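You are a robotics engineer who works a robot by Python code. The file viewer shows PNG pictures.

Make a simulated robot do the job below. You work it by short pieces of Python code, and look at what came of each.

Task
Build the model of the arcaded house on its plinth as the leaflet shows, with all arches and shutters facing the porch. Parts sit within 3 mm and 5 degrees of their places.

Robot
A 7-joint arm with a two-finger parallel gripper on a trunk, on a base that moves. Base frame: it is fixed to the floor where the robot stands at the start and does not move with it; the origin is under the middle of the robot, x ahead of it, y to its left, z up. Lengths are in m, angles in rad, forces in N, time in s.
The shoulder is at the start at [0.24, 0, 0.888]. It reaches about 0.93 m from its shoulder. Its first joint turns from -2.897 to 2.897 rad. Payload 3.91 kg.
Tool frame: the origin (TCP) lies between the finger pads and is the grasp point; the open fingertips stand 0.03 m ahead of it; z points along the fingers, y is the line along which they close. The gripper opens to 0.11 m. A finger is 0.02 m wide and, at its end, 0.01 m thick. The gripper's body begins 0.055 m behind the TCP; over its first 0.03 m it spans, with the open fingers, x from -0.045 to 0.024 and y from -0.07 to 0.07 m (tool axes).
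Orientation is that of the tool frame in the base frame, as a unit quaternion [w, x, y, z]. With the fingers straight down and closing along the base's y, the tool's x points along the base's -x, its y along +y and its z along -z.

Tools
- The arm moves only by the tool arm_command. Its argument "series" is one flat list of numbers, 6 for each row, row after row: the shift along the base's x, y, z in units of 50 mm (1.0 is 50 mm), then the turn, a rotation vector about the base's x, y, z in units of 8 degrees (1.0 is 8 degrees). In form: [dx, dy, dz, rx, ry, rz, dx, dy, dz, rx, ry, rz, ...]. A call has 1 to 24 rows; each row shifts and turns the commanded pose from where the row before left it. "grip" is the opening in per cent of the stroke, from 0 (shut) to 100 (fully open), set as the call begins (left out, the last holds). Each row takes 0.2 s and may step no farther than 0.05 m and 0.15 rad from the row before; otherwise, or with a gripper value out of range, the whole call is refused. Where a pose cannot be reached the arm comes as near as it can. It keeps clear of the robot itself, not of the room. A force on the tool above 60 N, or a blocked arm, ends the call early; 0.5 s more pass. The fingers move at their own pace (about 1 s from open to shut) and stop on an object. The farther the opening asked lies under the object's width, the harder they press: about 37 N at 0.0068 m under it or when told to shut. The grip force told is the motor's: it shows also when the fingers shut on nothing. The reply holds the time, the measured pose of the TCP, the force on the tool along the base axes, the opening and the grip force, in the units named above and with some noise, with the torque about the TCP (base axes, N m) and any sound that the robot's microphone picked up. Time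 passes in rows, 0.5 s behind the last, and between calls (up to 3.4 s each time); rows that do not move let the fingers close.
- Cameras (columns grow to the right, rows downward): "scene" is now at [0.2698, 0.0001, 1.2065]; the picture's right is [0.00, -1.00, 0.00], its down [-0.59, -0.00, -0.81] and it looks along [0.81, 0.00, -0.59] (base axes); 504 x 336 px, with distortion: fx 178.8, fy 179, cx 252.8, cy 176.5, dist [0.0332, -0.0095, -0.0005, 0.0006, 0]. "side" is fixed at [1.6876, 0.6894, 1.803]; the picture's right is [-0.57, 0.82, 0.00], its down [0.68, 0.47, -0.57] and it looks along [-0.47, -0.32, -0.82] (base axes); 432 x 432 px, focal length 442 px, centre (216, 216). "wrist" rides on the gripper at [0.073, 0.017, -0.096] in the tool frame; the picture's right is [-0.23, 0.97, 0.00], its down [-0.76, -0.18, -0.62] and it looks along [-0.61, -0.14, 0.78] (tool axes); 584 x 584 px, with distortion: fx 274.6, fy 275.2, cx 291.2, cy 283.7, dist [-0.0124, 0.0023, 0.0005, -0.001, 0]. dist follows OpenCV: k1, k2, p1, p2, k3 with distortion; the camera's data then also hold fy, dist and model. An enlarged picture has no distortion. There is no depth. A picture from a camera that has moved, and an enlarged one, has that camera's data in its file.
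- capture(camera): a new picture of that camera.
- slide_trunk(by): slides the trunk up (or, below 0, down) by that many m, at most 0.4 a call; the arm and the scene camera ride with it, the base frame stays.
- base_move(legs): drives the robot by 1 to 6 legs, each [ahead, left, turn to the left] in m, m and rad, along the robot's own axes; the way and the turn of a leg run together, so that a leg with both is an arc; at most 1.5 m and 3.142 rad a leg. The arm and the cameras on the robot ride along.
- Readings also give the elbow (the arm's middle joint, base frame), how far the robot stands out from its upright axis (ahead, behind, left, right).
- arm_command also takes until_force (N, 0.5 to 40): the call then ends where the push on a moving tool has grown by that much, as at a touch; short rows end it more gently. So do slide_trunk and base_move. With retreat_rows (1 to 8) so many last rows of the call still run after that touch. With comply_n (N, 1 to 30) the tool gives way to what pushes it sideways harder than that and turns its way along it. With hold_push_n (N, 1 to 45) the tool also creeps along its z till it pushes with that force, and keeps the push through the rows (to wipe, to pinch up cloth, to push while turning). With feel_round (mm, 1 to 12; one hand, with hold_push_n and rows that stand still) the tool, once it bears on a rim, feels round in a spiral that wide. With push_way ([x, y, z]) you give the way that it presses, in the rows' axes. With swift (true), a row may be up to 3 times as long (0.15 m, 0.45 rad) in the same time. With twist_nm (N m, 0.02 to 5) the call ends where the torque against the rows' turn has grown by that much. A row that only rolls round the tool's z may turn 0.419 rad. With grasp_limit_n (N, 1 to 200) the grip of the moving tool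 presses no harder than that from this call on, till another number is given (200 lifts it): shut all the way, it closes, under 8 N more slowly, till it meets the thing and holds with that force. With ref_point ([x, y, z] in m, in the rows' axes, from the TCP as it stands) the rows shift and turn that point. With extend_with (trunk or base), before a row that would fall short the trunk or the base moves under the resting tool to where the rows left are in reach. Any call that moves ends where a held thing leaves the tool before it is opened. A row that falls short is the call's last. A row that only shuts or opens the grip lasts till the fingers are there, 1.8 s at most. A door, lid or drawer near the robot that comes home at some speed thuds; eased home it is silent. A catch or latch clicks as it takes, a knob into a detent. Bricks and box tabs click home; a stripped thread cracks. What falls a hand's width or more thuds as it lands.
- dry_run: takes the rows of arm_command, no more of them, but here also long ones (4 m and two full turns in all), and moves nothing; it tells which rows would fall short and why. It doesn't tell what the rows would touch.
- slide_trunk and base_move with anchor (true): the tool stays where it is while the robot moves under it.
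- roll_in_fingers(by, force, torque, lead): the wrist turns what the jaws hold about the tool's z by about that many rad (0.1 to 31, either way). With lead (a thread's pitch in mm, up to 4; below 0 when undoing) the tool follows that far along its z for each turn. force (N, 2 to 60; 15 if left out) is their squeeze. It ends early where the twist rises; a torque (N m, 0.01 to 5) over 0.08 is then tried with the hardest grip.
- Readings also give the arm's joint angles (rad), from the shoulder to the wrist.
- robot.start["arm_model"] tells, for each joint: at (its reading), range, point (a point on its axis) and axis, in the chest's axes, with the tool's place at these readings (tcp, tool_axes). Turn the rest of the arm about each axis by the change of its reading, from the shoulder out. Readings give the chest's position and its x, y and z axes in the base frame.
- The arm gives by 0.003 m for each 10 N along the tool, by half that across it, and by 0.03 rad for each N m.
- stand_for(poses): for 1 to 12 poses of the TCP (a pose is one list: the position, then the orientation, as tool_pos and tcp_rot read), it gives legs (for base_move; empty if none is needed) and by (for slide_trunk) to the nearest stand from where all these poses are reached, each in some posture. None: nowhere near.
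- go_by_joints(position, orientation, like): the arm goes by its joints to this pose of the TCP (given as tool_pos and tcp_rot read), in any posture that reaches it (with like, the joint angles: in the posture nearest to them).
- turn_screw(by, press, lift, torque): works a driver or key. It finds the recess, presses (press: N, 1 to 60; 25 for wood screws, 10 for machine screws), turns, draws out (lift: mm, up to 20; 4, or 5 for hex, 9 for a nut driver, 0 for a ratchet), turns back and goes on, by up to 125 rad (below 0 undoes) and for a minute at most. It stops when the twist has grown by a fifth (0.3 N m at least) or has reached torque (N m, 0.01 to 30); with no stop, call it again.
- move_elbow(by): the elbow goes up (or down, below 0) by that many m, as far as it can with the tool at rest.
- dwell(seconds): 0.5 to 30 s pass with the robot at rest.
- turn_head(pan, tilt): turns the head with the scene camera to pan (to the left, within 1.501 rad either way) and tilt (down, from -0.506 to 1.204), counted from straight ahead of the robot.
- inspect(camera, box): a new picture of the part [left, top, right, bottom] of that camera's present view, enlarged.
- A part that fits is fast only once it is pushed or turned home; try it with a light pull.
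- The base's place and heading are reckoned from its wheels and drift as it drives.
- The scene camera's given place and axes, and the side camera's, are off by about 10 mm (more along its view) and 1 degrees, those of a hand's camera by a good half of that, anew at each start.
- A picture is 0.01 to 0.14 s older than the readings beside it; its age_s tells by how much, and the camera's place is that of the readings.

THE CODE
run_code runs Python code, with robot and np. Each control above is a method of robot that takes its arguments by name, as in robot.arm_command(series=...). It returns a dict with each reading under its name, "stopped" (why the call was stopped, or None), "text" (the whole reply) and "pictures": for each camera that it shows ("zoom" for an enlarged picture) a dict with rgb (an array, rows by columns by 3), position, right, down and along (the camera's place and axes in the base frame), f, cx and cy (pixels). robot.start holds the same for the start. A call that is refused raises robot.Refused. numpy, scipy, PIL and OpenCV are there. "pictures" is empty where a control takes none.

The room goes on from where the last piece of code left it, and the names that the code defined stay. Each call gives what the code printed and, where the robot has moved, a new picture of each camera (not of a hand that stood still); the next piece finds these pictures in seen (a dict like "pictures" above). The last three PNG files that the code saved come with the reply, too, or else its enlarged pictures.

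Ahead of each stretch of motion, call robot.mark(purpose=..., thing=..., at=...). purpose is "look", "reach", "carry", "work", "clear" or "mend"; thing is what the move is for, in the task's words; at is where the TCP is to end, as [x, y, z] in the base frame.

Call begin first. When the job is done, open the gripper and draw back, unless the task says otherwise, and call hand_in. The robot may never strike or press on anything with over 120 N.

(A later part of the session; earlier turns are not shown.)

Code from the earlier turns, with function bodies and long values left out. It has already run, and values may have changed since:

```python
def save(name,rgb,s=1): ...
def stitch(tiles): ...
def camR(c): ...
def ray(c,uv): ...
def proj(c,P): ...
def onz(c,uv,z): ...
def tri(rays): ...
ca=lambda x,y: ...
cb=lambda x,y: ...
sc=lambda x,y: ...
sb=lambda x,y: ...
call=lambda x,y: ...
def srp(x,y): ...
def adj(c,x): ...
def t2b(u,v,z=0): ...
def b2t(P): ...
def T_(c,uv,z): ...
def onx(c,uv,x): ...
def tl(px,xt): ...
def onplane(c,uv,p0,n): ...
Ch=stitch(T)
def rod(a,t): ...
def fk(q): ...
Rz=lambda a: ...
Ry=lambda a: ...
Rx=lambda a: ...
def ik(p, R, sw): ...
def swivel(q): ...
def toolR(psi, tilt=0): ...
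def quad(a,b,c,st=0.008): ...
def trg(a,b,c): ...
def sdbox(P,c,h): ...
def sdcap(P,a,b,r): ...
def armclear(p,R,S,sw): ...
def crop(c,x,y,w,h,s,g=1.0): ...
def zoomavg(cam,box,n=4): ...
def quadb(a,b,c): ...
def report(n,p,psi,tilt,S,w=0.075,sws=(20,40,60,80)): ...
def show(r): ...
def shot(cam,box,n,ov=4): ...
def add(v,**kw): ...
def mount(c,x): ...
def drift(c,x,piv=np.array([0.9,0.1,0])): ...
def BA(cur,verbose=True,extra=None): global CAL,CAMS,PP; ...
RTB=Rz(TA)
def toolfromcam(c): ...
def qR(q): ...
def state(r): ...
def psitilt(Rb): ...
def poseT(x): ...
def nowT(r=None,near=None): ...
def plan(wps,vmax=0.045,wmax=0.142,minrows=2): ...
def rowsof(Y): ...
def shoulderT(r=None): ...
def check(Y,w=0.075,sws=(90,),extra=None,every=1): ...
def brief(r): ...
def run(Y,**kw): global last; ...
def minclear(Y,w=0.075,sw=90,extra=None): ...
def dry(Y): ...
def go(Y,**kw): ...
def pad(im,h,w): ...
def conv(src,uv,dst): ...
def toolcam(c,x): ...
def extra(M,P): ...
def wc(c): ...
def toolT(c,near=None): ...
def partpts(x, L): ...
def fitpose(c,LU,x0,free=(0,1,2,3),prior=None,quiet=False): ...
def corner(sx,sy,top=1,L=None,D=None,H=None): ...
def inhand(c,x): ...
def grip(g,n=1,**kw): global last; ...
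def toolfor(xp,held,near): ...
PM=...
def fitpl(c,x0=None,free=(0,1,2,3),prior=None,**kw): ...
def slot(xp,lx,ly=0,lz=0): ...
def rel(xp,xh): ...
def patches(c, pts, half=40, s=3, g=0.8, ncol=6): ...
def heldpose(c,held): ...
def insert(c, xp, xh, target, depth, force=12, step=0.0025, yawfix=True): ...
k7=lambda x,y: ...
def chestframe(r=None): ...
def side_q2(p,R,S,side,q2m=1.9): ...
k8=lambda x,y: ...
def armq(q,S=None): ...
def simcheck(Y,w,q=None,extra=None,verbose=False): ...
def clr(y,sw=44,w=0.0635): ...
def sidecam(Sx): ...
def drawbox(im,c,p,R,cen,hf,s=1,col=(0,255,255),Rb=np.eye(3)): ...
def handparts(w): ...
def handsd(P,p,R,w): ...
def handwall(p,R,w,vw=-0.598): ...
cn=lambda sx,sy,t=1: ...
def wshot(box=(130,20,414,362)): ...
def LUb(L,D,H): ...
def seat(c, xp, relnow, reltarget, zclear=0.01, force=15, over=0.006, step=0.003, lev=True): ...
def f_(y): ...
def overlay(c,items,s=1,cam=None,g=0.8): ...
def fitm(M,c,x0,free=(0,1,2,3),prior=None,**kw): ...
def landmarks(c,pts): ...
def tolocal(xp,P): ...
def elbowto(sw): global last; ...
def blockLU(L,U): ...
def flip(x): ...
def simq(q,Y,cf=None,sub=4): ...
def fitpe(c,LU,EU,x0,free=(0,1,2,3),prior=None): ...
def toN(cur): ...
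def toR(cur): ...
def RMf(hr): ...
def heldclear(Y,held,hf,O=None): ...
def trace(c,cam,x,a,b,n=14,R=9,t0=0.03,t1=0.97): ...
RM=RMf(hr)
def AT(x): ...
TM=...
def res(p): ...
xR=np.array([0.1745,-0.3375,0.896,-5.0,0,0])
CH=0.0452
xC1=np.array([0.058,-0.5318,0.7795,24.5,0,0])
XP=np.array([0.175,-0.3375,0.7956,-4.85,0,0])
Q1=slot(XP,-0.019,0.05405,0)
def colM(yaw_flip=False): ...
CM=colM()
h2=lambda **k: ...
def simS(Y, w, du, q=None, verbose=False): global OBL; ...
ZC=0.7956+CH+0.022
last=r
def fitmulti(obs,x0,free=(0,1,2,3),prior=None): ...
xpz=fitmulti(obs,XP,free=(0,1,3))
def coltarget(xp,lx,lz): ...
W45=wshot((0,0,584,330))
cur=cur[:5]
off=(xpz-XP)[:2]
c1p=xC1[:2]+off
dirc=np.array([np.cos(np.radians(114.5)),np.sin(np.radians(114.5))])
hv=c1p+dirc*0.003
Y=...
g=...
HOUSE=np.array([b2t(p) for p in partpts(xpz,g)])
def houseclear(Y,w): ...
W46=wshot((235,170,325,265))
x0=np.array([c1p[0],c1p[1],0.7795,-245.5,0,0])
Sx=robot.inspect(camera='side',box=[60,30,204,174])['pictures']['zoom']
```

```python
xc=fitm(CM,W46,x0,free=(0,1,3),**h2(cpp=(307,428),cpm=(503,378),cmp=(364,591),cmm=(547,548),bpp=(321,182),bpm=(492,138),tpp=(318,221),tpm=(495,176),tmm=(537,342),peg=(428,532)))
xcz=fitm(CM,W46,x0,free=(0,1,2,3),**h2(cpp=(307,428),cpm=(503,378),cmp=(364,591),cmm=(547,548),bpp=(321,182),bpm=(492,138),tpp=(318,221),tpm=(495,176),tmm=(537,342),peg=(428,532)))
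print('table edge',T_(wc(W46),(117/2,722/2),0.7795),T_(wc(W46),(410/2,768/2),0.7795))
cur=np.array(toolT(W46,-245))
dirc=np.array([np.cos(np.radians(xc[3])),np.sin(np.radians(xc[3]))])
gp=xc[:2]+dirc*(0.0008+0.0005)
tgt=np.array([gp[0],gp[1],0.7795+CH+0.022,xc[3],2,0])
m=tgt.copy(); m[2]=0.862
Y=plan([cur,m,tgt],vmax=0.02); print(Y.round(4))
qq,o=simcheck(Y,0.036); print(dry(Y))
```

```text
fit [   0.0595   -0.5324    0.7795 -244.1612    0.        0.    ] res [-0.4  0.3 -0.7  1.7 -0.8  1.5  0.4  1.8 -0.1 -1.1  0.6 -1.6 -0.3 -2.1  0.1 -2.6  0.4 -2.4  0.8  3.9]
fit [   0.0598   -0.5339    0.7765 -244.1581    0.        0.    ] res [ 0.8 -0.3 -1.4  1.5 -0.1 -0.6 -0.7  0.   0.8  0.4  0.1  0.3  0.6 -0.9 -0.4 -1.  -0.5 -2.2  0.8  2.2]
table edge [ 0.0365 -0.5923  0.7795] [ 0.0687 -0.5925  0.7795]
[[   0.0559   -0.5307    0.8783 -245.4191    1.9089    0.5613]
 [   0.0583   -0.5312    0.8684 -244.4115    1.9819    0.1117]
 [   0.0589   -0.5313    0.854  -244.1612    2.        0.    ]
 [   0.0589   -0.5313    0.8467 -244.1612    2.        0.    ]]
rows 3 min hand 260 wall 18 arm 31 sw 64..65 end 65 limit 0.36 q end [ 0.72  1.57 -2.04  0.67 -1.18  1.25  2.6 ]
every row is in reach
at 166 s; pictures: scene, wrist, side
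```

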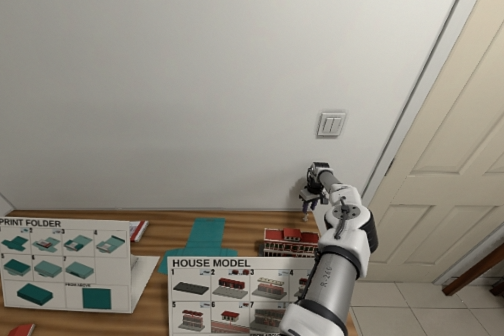

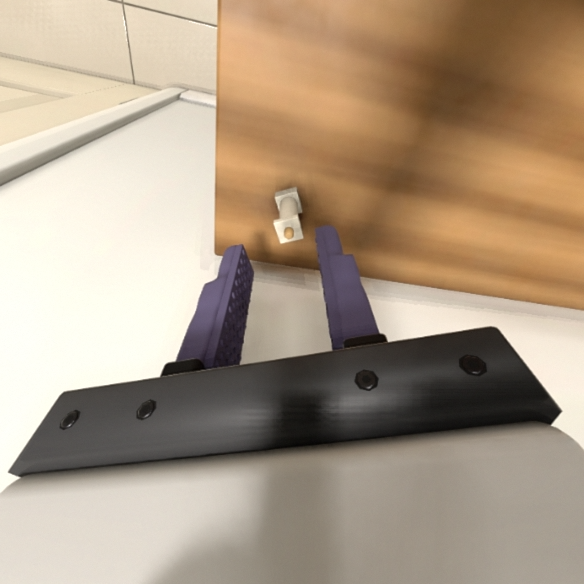

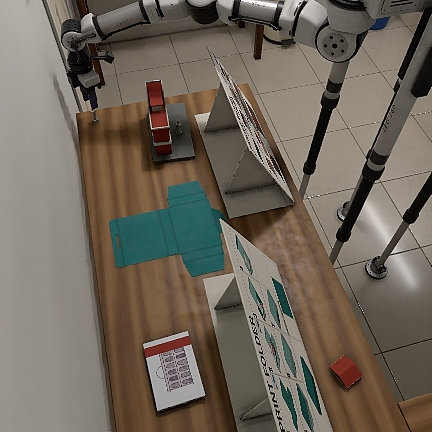

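```python
go(Y)
grip(0)
W47=wshot((235,195,335,295)); save('a.png',W47['rgb'],2); print(toolT(W47,-245))
print({k:(2*proj(wc(W47),partpts(xc,np.array([CM[k]])))[0]).round(0) for k in CM})
```

```text
stopped: None | t 167.6 T [  0.0584  -0.5313   0.8473 115.6915   2.1886  -0.047 ] F [0.4, 0.2, -0.8] tq [-0.01, 0.0, -0.01] w 0.0366 0.0 
 q [ 0.719  1.566 -2.032  0.675 -1.183  1.251  2.602] sw 65 shoulder [0.3278 0.1147 1.1586]
  > joints allow a turn about the tool's z of: [0.349, -5.585]
stopped: None | t 168.3 T [  0.0581  -0.5312   0.8473 115.6915   2.1886  -0.047 ] F [0.7, 0.0, 0.5] tq [-0.01, -0.04, -0.02] w 0.014 36.5 
 q [ 0.721  1.566 -2.032  0.677 -1.183  1.251  2.602] sw 65 shoulder [0.3277 0.1147 1.1586]
  > mean force: [-0.05, -0.25, -0.23]
  > joints allow a turn about the tool's z of: [0.349, -5.585]
[   0.0581   -0.531     0.8467 -244.0331    2.1622    0.0261]
{'cpp': array([248., 460.]), 'cpm': array([479., 412.]), 'cmp': array([312., 638.]), 'cmm': array([529., 596.]), 'bpp': array([270., 129.]), 'bpm': array([468.,  83.]), 'tpp': array([266., 177.]), 'tpm': array([471., 130.]), 'tmm': array([516., 311.]), 'tmp': array([322., 353.]), 'peg': array([392., 596.])}
at 168 s; pictures: scene, wrist, side, a.png
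```

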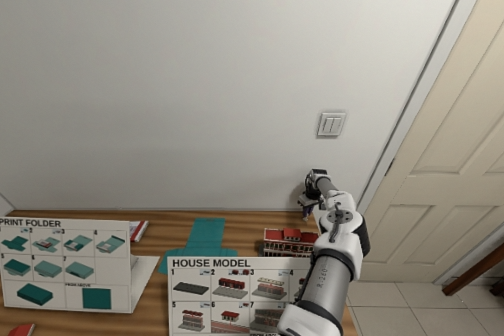

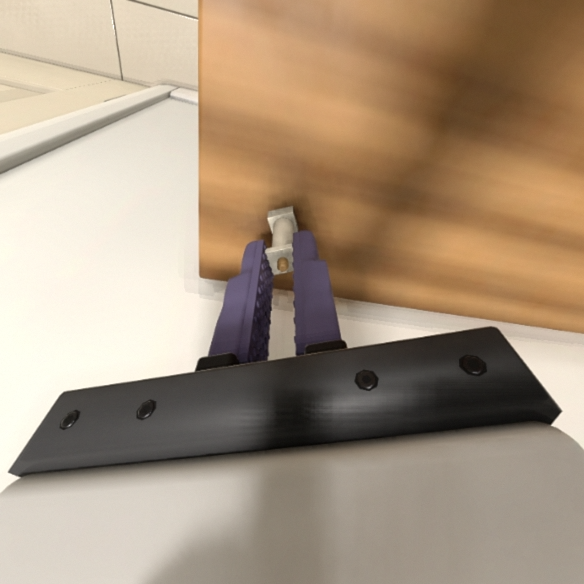

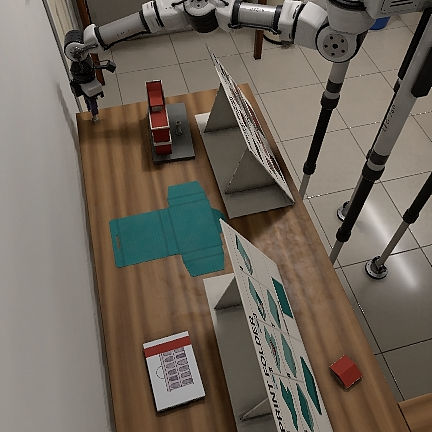

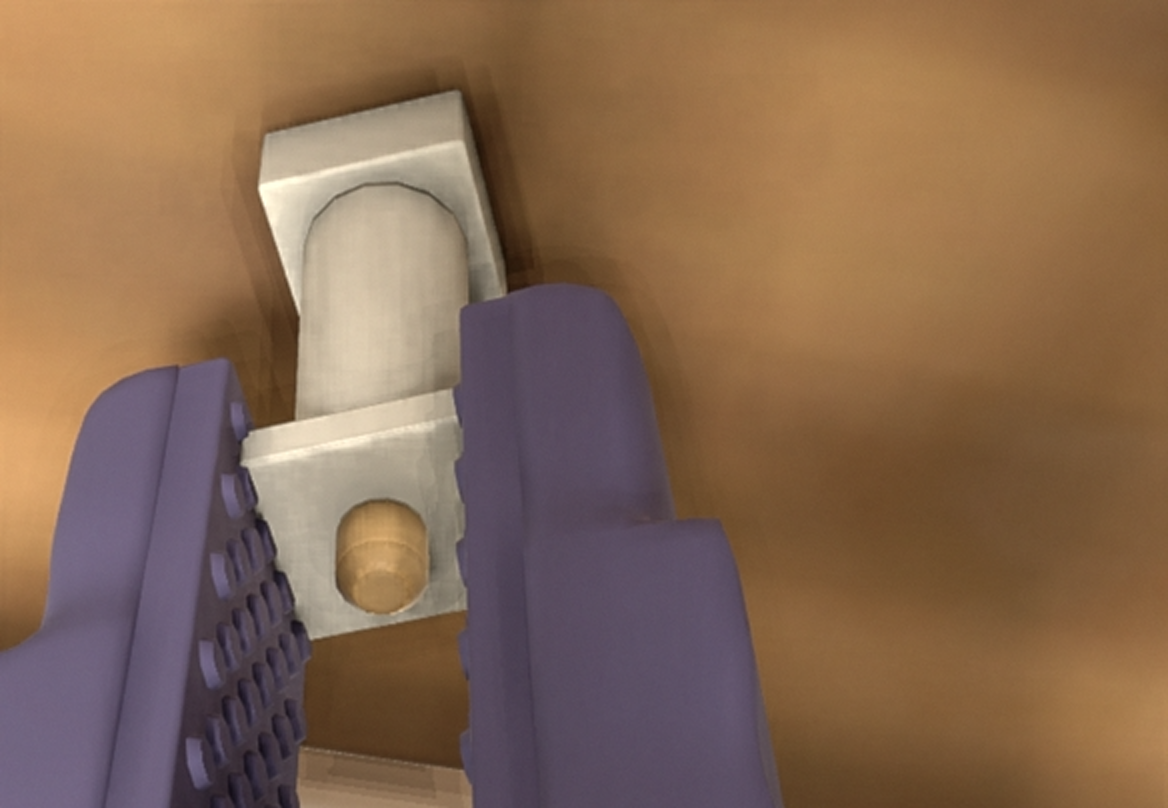

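```python
b=wc(W47)
def colobs(b,bpp,bpm,tpp,tpm,peg,cpp,cmp):
    H=lambda p:(p[0]/2,p[1]/2)
    return [(b,CM['bpp'],H(bpp),1),(b,CM['bpm'],H(bpm),1),(b,CM['tpp'],H(tpp),1),(b,CM['tpm'],H(tpm),1),(b,CM['peg'],H(peg),1),(b,CM['cpp'],H(cpp),0.5),(b,CM['cmp'],H(cmp),0.5)]
ob=colobs(b,(264,134),(460,89),(257,186),(463,140),(381,591),(241,466),(307,640))
xh=fitmulti(ob,xc,free=(0,1,3)); xh6=fitmulti(ob,xc,free=(0,1,3,4,5))
xcol=(xh+xh6)/2; xcol[4:]=0; xcol[3]=-244.2
HELD=inhand(W47,xcol)
s=coltarget(xpz,-0.019,0.082); s[:2]=slot(xpz,-0.019,0.074,0)[:2]
tg=toolfor(s,HELD,-95); print(tg)
cur=np.array(toolT(W47,-245))
Y=plan([cur,[cur[0],cur[1]+0.002,0.88,cur[3],2,0],[0.075,-0.48,0.975,-222,2,0],[0.115,-0.375,1.018,-165,2,0],[0.15,-0.29,1.012,-112,2,0],[tg[0],tg[1],0.985,-98,2,0],tg])
qq,o=simcheck(Y,0.015,verbose=True); print(houseclear(Y,0.015))
print(heldclear(Y,(HELD[0]+HELD[1]@np.array([0,0,0.026]),HELD[1]),(0.008,0.008,0.026),HOUSE))
Y6=plan([tg,toolfor(coltarget(xpz,-0.019,0.0),HELD,-95)]); simcheck(Y6,0.015,q=qq[-1]); print(houseclear(Y6,0.015))
```

```text
fit [   0.059    -0.533     0.7795 -243.9499    0.        0.    ] res [-0.6 -0.1  0.1 -0.7  0.4 -2.1 -0.3 -2.7  0.8  5.1 -0.5 -0.1 -0.7  0.8]
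fit [   0.0591   -0.5333    0.7795 -243.8696    0.9927    0.1987] res [-0.3  1.7  0.2  0.9  0.6 -1.1 -0.3 -1.9  0.6  1.4 -0.7 -1.8 -0.8 -0.1]
[  0.162   -0.2652   0.9448 -94.4865   2.1622   0.0261]
[   0.058   -0.531    0.847 -244.033    2.162] [269.8  19.   30.1  65.    0.4] [ 0.72  1.57 -2.03  0.68 -1.18  1.25  2.6 ]
[   0.058   -0.529    0.878 -244.033    2.001] [259.5  20.3  50.9  64.7   0.4] [ 0.75  1.62 -2.02  0.73 -1.17  1.28  2.62]
[   0.062   -0.517    0.92  -239.603    2.   ] [244.2  31.6  85.7  64.4   0.4] [ 0.81  1.71 -2.    0.87 -1.16  1.31  2.6 ]
[   0.068   -0.5      0.952 -231.556    2.   ] [234.2  44.1 115.5  64.4   0.4] [ 0.88  1.78 -1.97  1.01 -1.15  1.33  2.52]
[   0.074   -0.483    0.973 -223.508    2.   ] [229.5  56.9 136.3  64.7   0.3] [ 0.94  1.83 -1.94  1.12 -1.15  1.34  2.43]
[   0.08    -0.467    0.984 -215.461    2.   ] [226.9  70.3 148.5  65.    0.3] [ 0.99  1.86 -1.91  1.22 -1.15  1.34  2.33]
[   0.086   -0.451    0.994 -207.413    2.   ] [210.6  84.3 158.1  65.4   0.3] [ 1.04  1.88 -1.88  1.3  -1.15  1.35  2.22]
[   0.091   -0.436    1.002 -199.365    2.   ] [196.4  99.1 165.   66.1   0.3] [ 1.09  1.89 -1.85  1.37 -1.16  1.36  2.12]
[   0.097   -0.421    1.008 -191.318    2.   ] [184.1 114.6 169.4  67.2   0.3] [ 1.13  1.9  -1.81  1.44 -1.17  1.37  2.01]
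[   0.103   -0.407    1.013 -183.27     2.   ] [171.7 131.1 172.3  68.5   0.3] [ 1.17  1.9  -1.78  1.51 -1.19  1.38  1.91]
[   0.108   -0.393    1.017 -175.222    2.   ] [156.3 144.3 171.2  69.9   0.3] [ 1.21  1.9  -1.74  1.57 -1.2   1.4   1.8 ]
[   0.114   -0.379    1.018 -167.175    2.   ] [141.1 155.8 168.1  71.1   0.3] [ 1.24  1.89 -1.71  1.63 -1.22  1.41  1.69]
[   0.119   -0.365    1.018 -159.127    2.   ] [127.2 168.  164.   72.1   0.3] [ 1.27  1.88 -1.69  1.68 -1.23  1.42  1.58]
[   0.124   -0.352    1.018 -151.079    2.   ] [115.1 180.6 160.   73.    0.3] [ 1.3   1.88 -1.67  1.74 -1.25  1.43  1.47]
[   0.129   -0.339    1.017 -143.031    2.   ] [104.7 194.1 155.9  73.6   0.3] [ 1.33  1.87 -1.65  1.79 -1.26  1.44  1.36]
[   0.134   -0.327    1.016 -134.984    2.   ] [ 95.7 202.7 151.7  74.2   0.3] [ 1.36  1.87 -1.64  1.84 -1.27  1.44  1.25]
[   0.139   -0.314    1.015 -126.936    2.   ] [ 87.7 205.2 147.2  74.9   0.3] [ 1.38  1.86 -1.62  1.89 -1.28  1.45  1.13]
[   0.145   -0.301    1.014 -118.888    2.   ] [ 79.9 209.3 142.5  75.5   0.3] [ 1.41  1.85 -1.61  1.94 -1.29  1.46  1.02]
[   0.151   -0.288    1.012 -110.841    2.   ] [ 66.4 215.2 137.3  76.    0.3] [ 1.43  1.85 -1.59  1.99 -1.3   1.46  0.91]
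[   0.159   -0.272    1.    -102.793    2.   ] [ 48.3 225.5 124.   76.5   0.3] [ 1.46  1.83 -1.6   2.06 -1.33  1.45  0.81]
[  0.162  -0.265   0.967 -95.85    2.059] [ 43.3 227.7  93.6  76.9   0.4] [ 1.46  1.78 -1.66  2.09 -1.4   1.42  0.72]
[  0.162  -0.265   0.945 -94.487   2.162] [ 44.7 226.9  74.3  77.    0.4] [ 1.45  1.76 -1.7   2.09 -1.45  1.39  0.71]
rows 21 min hand 43 wall 19 arm 30 sw 64..77 end 77 limit 0.26 q end [ 1.45  1.76 -1.7   2.09 -1.45  1.39  0.71]
[ 92. 100. 109. 122. 124. 123. 117. 112. 106. 100.  95.  91.  87.  85.  82.  77.  73.  69.  66.  64.  62.  61.  60.  59.  57.  56.  56.  55.  55.  54.  53.
  53.  52.  51.  51.  52.  51.  52.  46.  45.  39.  37.]
40
rows 3 min hand 45 wall 207 arm 15 sw 77..77 end 77 limit 0.41 q end [ 1.37  1.64 -1.86  1.99 -1.6   1.3   0.71]
[32. 27. 22. 13. 10.  6.]
at 168 s; pictures: none, as the robot has not moved
```

```python
robot.mark(purpose='carry',thing='column',at=AT([Q1[0],Q1[1],ZC]))
go(Y)
if last['stopped'] is None:
    qq,o=simcheck(plan([nowT(near=-95),toolfor(coltarget(xpz,-0.019,0.0),HELD,-95)]),0.015)
    if o[:,2].min()<22: elbowto(64)
    W48=wshot((200,110,320,190)); W49=wshot((235,195,335,295)); W50=wshot((0,0,584,260))
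    save('a.png',W48['rgb'],2); save('b.png',W49['rgb'],2); save('c.png',W50['rgb'],0.6); print(toolT(W48,-95),toolT(W50,-95))
```

```text
stopped: None | t 173.1 T [  0.1626  -0.2653   0.9441 -94.7543   2.3186  -0.0906] F [0.6, -0.3, 0.5] tq [-0.01, 0.01, 0.05] w 0.014 37.2 
 q [ 1.44   1.78  -1.73   2.093 -1.44   1.363  0.712] sw 75 shoulder [0.328  0.1139 1.162 ]
  > joints allow a turn about the tool's z of: [2.269, -3.665]
rows 3 min hand 45 wall 207 arm 18 sw 75..76 end 76 limit 0.38 q end [ 1.36  1.66 -1.89  1.99 -1.59  1.27  0.71]
stopped: None | t 174.0 T [  0.1626  -0.2654   0.9442 -94.7543   2.3186  -0.0906] F [-0.9, -0.9, -0.3] tq [-0.01, 0.0, 0.02] w 0.014 36.7 
 q [ 1.408  1.937 -1.824  2.093 -1.333  1.211  0.682] sw 65 shoulder [0.3276 0.1148 1.1621]
[  0.1624  -0.2646   0.9465 -94.7031   2.3108  -0.0384] [  0.1624  -0.2646   0.9465 -94.7031   2.3108  -0.0384]
at 174 s; pictures: scene, wrist, side, a.png, b.png, c.png
```

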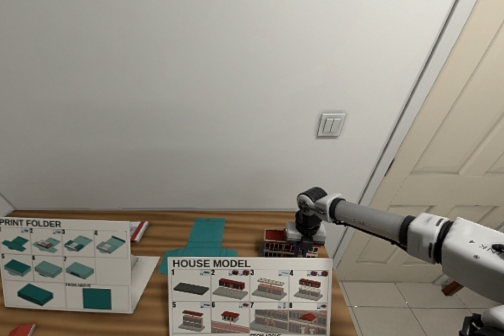

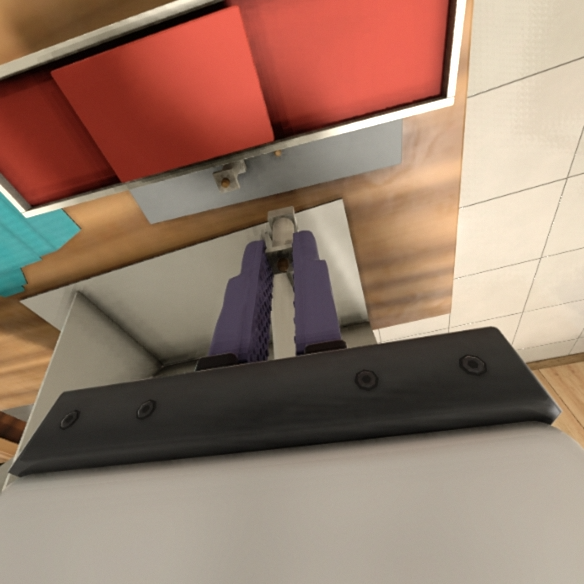

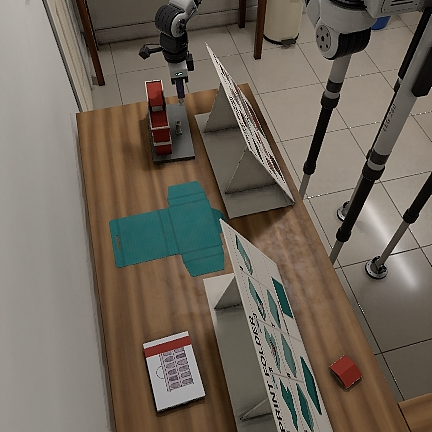

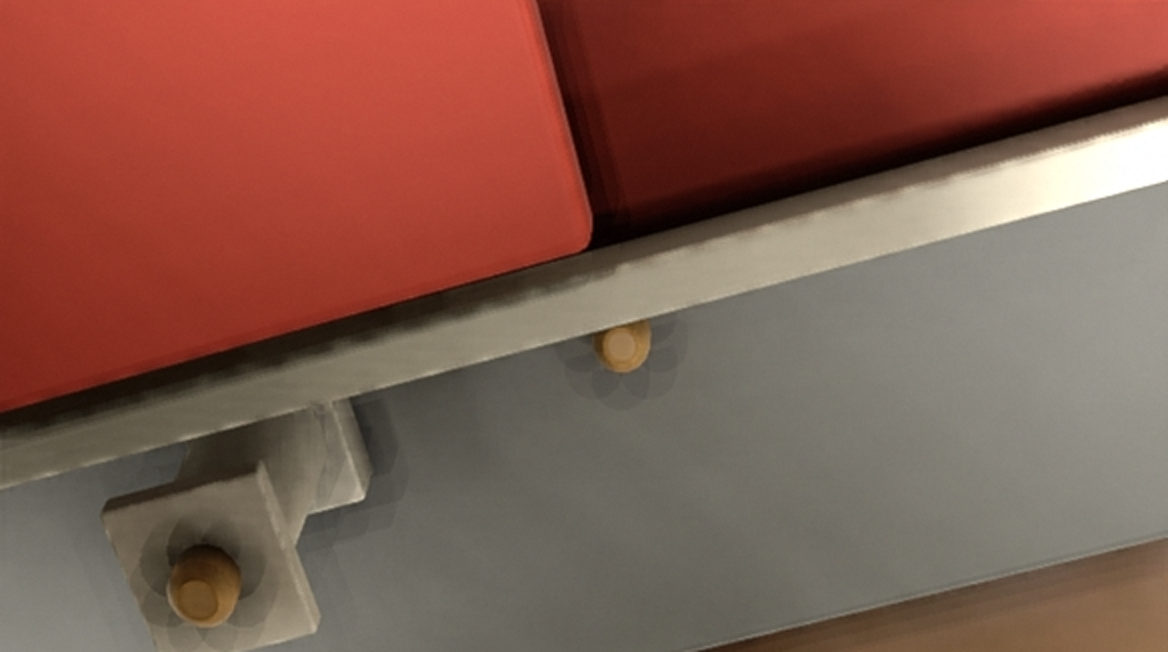

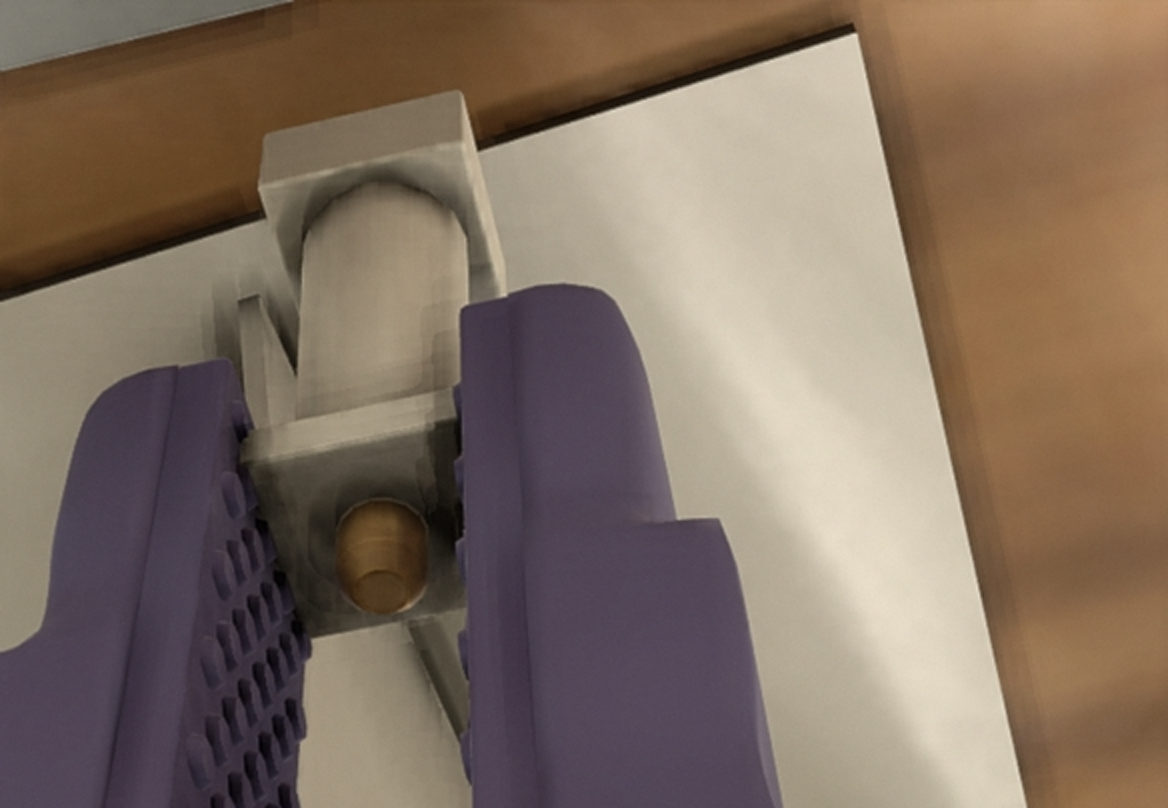

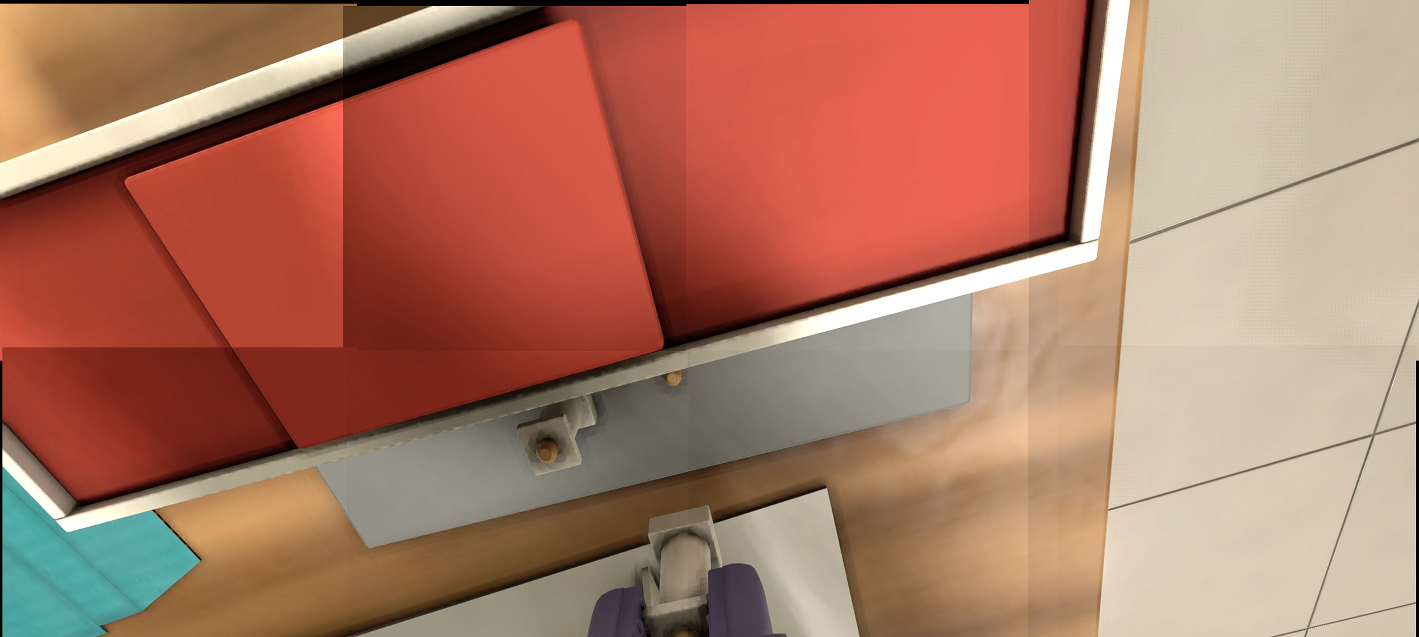

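```python
a,b,c3=wc(W48),wc(W49),wc(W50)
obs=[(a,(-0.019,0.05405,0.007),(621.5/2,345/2),1.5),(c3,PM['plc3'],(369/.6,548/.6),0.5),(c3,PM['plc4'],(969/.6,402/.6),0.5)]
xp3=fitmulti(obs,xpz); xp3z=fitmulti(obs,xpz,free=(0,1,3))
xr=fitmulti([(c3,RM['pp'],(66/.6,532/.6),1),(c3,RM['mp'],(1096/.6,259/.6),1)],xR,free=(0,1,2,3))
xt=fitmulti([(c3,TM['pp'],(300/.6,449/.6),1),(a,TM['mp'],(595/2,249/2),1),(c3,TM['pm'],(123/.6,181/.6),1),(c3,TM['mm'],(579/.6,21/.6),1)],[0.175,-0.3375,0.906,-5,0,0])
print('roof',rel(xp3z,xr),'turret',rel(xp3z,xt))
x2=coltarget(xp3z,0.019,0)
xk=fitmulti([(a,CM['cpp'],(102/2,513/2),1),(a,CM['cpm'],(258/2,473/2),1),(a,CM['cmm'],(319/2,631/2),1),(a,CM['peg'],(198/2,600/2),1),(a,CM['tmm'],(365/2,500/2),1)],x2,free=(0,1,3))
print('col A',rel(xp3z,xk))
hp=heldpose(W49,HELD); print('held',rel(xp3z,hp))
print([(2*proj(b,partpts(hp,np.array([CM[k]])))[0]).round(0) for k in ['bpp','bpm','tpp','tpm','peg']])
```

```text
fit [ 0.1753 -0.3378  0.7979 -4.6313  0.      0.    ] res [-0.1  0.2  0.1 -0.4  0.3 -0.1]
fit [ 0.1755 -0.3372  0.7956 -4.6465  0.      0.    ] res [-0.   0.1  2.1 -1.6 -1.9 -0.3]
fit [ 0.1753 -0.3393  0.8974 -4.6521  0.      0.    ] res [0. 0. 0. 0.]
fit [ 0.1751 -0.3394  0.9067 -4.5171  0.      0.    ] res [-3.4 -1.  -0.  -1.7  0.7  2.4  1.8 -0.1]
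roof [ -0.0917  -2.1619 101.8242  -0.0056   0.       0.    ] turret [ -0.194   -2.2161 111.1375   0.1294   0.       0.    ]
fit [  0.1986  -0.2851   0.7956 -95.2169   0.       0.    ] res [-1.2 -0.9  0.5 -0.8 -0.6  1.4  0.1  1.8  1.3 -1.6]
col A [ 18.7737  53.7773   0.     -90.5704   0.       0.    ]
held [-18.8976  73.8388  83.6858 -90.221    0.1484  -0.0649]
[array([263., 135.]), array([461.,  90.]), array([258., 183.]), array([463., 137.]), array([383., 603.])]
at 174 s; pictures: none, as the robot has not moved
```

```python
print('held',rel(xp3,hp),'turret',rel(xp3,xt))
tg=toolfor(coltarget(xp3,-0.019,0.014),HELD,-95); print(tg)
cur=np.array(toolT(W49,-95))
mid=cur+(tg-cur)*np.array([0.85,0.85,0.55,0.85,0.85,0.85])
Y=plan([cur,mid,tg],vmax=0.025); qq,o=simcheck(Y,0.015); print(houseclear(Y-np.array([0,0,0.0023,0,0,0]),0.015))
if o[:,2].min()>19:
    go(Y)
    W51=wshot((0,0,584,380)); save('a.png',W51['rgb'],0.6); print(toolT(W51,-95))
    Sx=robot.inspect(camera='side',box=[140,95,212,167])['pictures']['zoom']; save('b.png',Sx['rgb'],2)
```

```text
held [-18.7     74.4466  81.3976 -90.2362   0.1484  -0.0649] turret [ -0.0166  -1.6133 108.8493   0.1142   0.       0.    ]
[  0.1604  -0.2847   0.8791 -94.4644   2.1622   0.0261]
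rows 4 min hand 44 wall 207 arm 41 sw 65..67 end 67 limit 0.23 q end [ 1.32  1.8  -1.94  2.   -1.48  1.17  0.7 ]
[33. 28. 22. 18. 16. 13. 10.  8.]
stopped: None | t 175.2 T [  0.1609  -0.2856   0.8785 -94.3911   1.8517  -0.0155] F [0.1, -0.1, 1.1] tq [0.02, -0.02, -0.01] w 0.014 36.4 
 q [ 1.332  1.791 -1.929  2.007 -1.489  1.183  0.702] sw 68 shoulder [0.3282 0.1145 1.1584]
  > joints allow a turn about the tool's z of: [2.443, -3.665]
[  0.1608  -0.2852   0.8767 -94.2393   1.961   -0.1091]
at 175 s; pictures: scene, wrist, side, a.png, b.png
```

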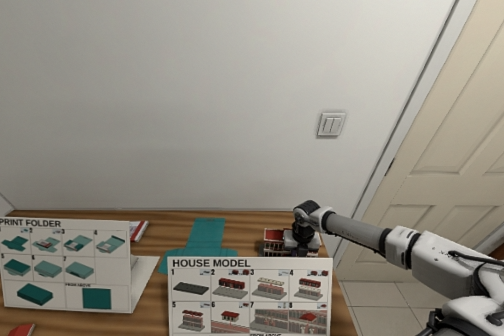

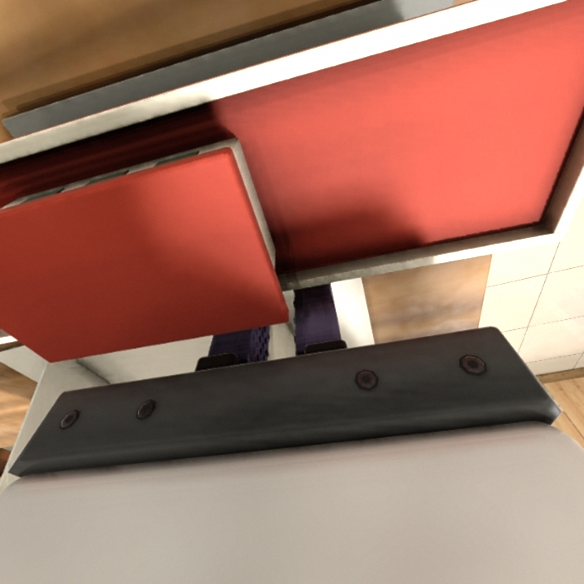

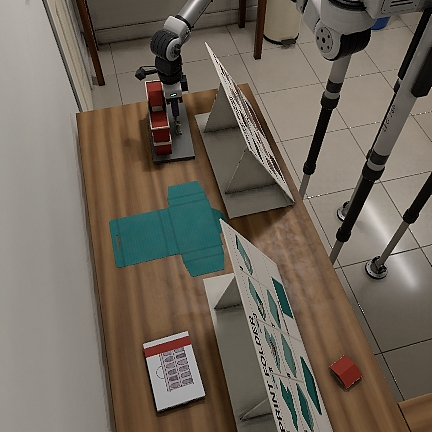

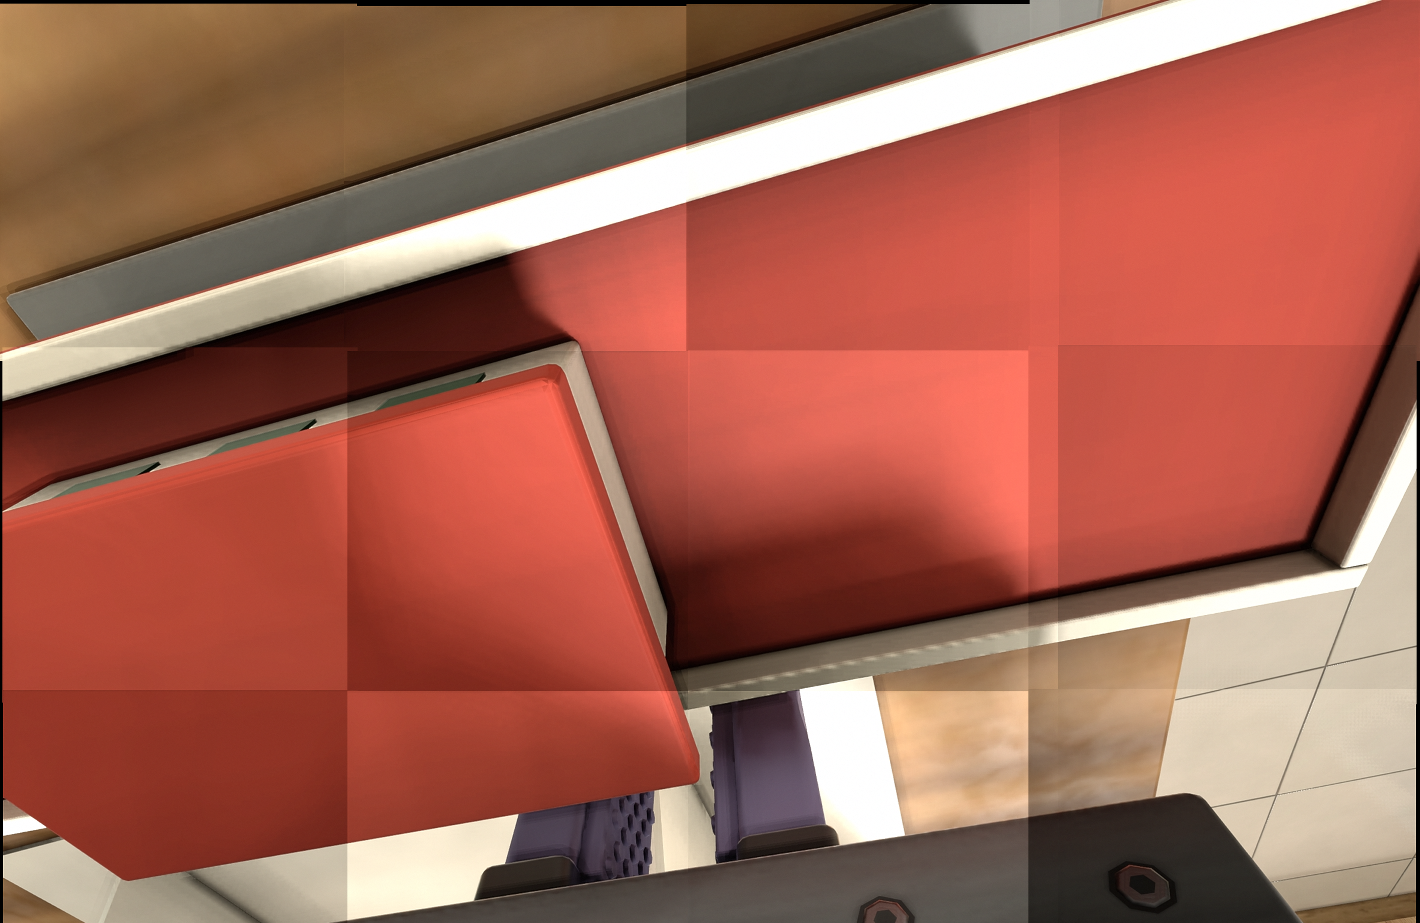

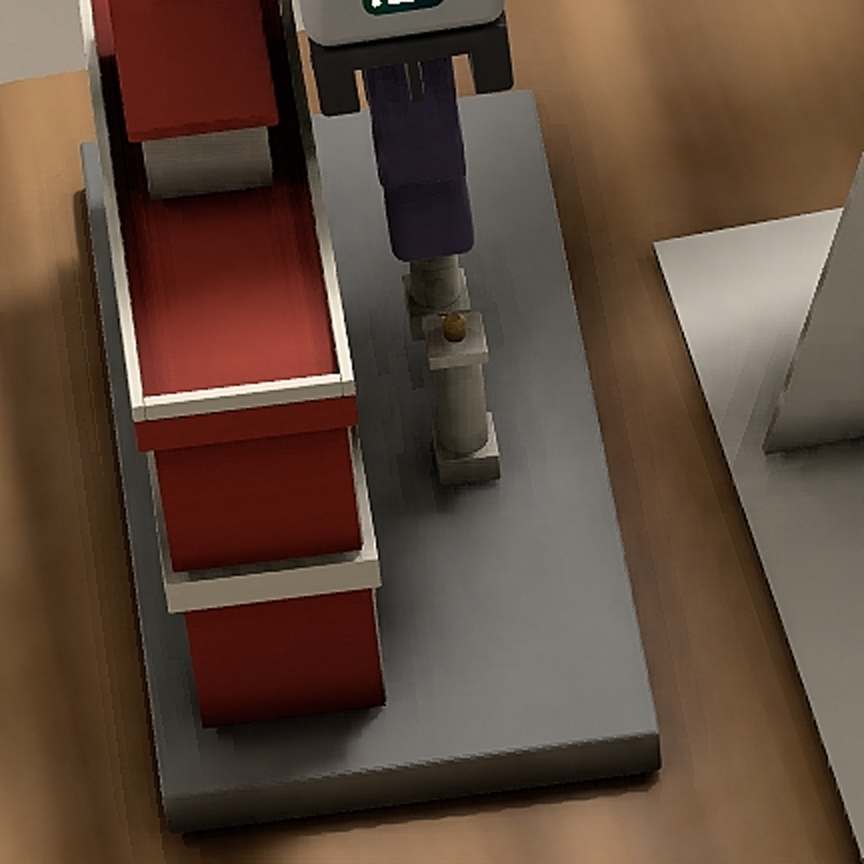

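```python
c4=wc(W51)
xt2=fitmulti([(c4,TM['pp'],(124/.6,882/.6),1),(c4,TM['mp'],(698/.6,785/.6),1),(c4,TM['mm'],(549/.6,380/.6),0.5)],xt,free=(0,1,2,3))
print('turret now vs before',rel(xt,xt2))
xr2=fitmulti([(c4,RM['mp'],(1357/.6,587/.6),1)],xr+np.r_[0,0,xt2[2]-xt[2],0,0,0],free=(0,1)); print('roof',rel(xr,xr2))
hn=heldpose(W51,HELD)
xp4=xp3.copy(); xp4[:3]+=(xt2-xt)[:3]
print('col rel (pose only)',rel(xpz,hn),'\ncol rel (turret)',rel(xp4,hn))
xp5=fitmulti([(c4,PM['plc2'],(6/.6,298/.6),1)],xp4,free=(0,1)); print('col rel plinth corner',rel(xp5,hn))
cs=sidecam(Sx)
L=np.array([CM['tpp'],(-0.008,0.008,0.008)])
print((2*proj(cs,partpts(coltarget(xpz,0.019,0),L))).round(1),(2*proj(cs,partpts(coltarget(xpz,-0.019,0.014),L))).round(1))
save('b.png',np.clip((Sx['rgb'][120:250,180:275]/255.)**0.7*255*1.2,0,255).astype(np.uint8),8)
```

```text
fit [ 0.1762 -0.3396  0.9046 -4.12    0.      0.    ] res [-1.6  1.9  1.1 -4.   0.3  2.9]
turret now vs before [ 1.078  -0.1595 -2.1543  0.397   0.      0.    ]
fit [ 0.1756 -0.3391  0.8953 -4.6521  0.      0.    ] res [0. 0.]
roof [ 0.2825  0.3057 -2.1543  0.      0.      0.    ]
col rel (pose only) [-18.768   53.7038  13.8833 -89.7477  -0.2016  -0.1346] 
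col rel (turret) [-19.8374  53.5349  13.7494 -89.7698  -0.2016  -0.1346]
fit [ 0.1759 -0.3378  0.7957 -4.6313  0.      0.    ] res [-0. -0.]
col rel plinth corner [-19.3844  53.3466  13.7494 -89.7698  -0.2016  -0.1346]
[[435.9 465.7]
 [497.5 457.9]] [[413.5 322.7]
 [474.7 315.1]]
at 175 s; pictures: b.png
```

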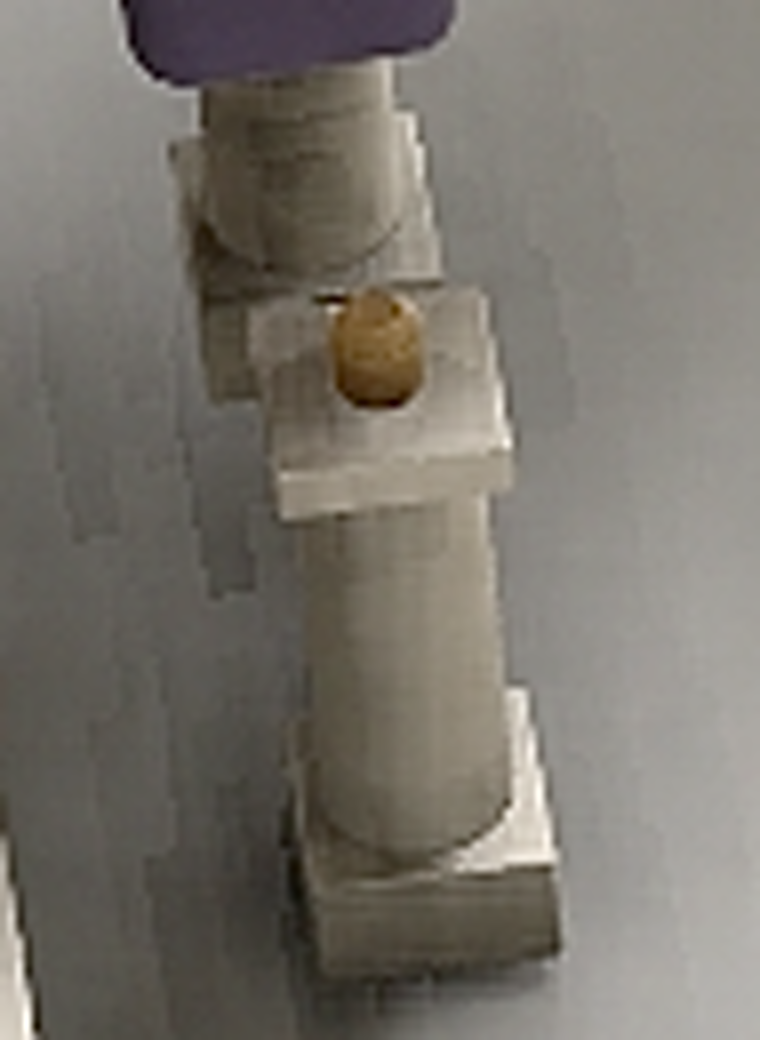

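```python
seat(W51,xpz,np.array([-19.4,52.85,13.8,-89.8,-0.2,-0.13]),[-19.0,54.05,0.0,-90.0],force=8,over=0.005)
W52=wshot((0,0,584,380)); print(toolT(W52,-95))
Sx=robot.inspect(camera='side',box=[140,95,212,167])['pictures']['zoom']; save('b.png',Sx['rgb'],2)
print(rel(xpz,heldpose(W52,HELD)))
```

```text
stopped: None | t 176.9 T [  0.1612  -0.2839   0.863  -94.3911   1.8517  -0.0155] F [-1.1, 0.8, 7.8] tq [0.05, 0.06, 0.05] w 0.014 37.5 
 q [ 1.323  1.768 -1.958  2.    -1.52   1.164  0.71 ] sw 68 shoulder [0.3282 0.1151 1.1588]
  > joints allow a turn about the tool's z of: [2.269, -3.665]
rows 7 sank mm 15.5 expected 13.8
[  0.162   -0.2851   0.8625 -94.2777   1.8873  -0.0452]
[-17.4702  53.8369  -0.2983 -89.7885  -0.2751  -0.0705]
at 177 s; pictures: scene, wrist, side, b.png
```

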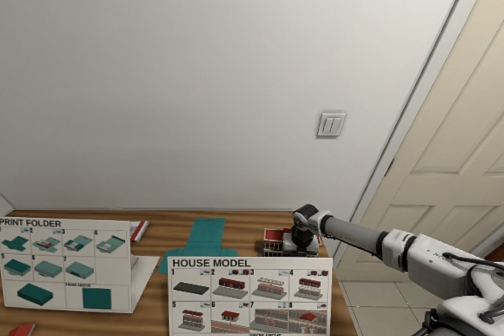

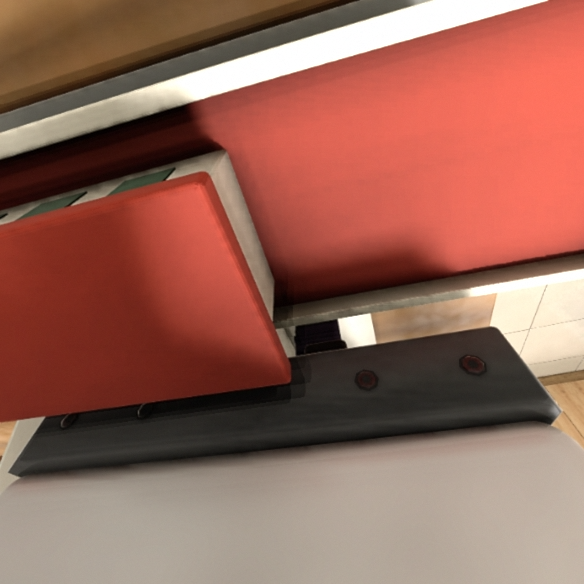

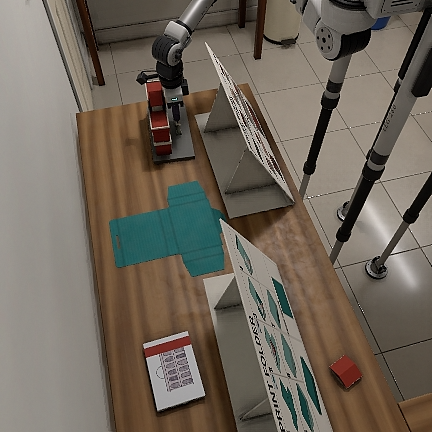

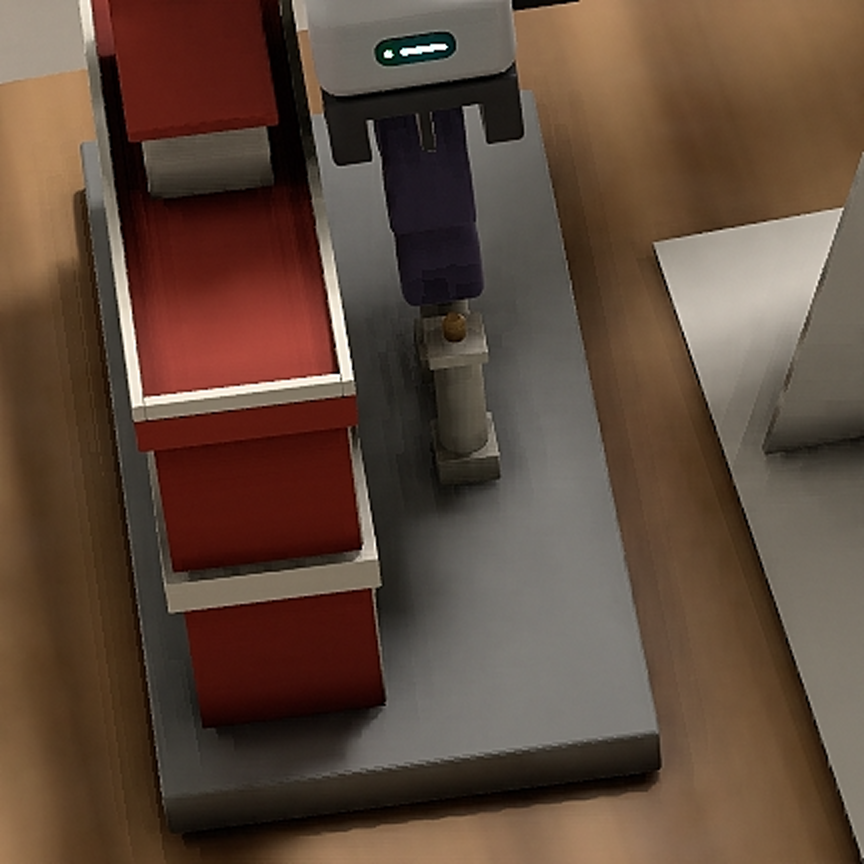

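```python
for k in ['Ch','Cra','Cr','Ca','C0','C1','C2','C3','Cx','Ct','Cta']: print(k,globals()[k]['rgb'].shape)
save('a.png',Ch['rgb'],1 if Ch['rgb'].shape[1]<1600 else 1500/Ch['rgb'].shape[1])
z=shot('scene',(165,255,335,336),84) if False else robot.inspect(camera='scene',box=[200,290,335,336])['pictures']['zoom']
save('b.png',z['rgb'],2.5)
```

```text
Ch (1339, 1012, 3)
Cra (1336, 1010, 3)
Cr (1336, 1010, 3)
Ca (1677, 2024, 3)
C0 (1677, 2024, 3)
C1 (840, 1460, 3)
C2 (569, 507, 3)
C3 (842, 2415, 3)
Cx (331, 504, 3)
Ct (332, 504, 3)
Cta (332, 504, 3)
at 177 s; pictures: a.png, b.png
```

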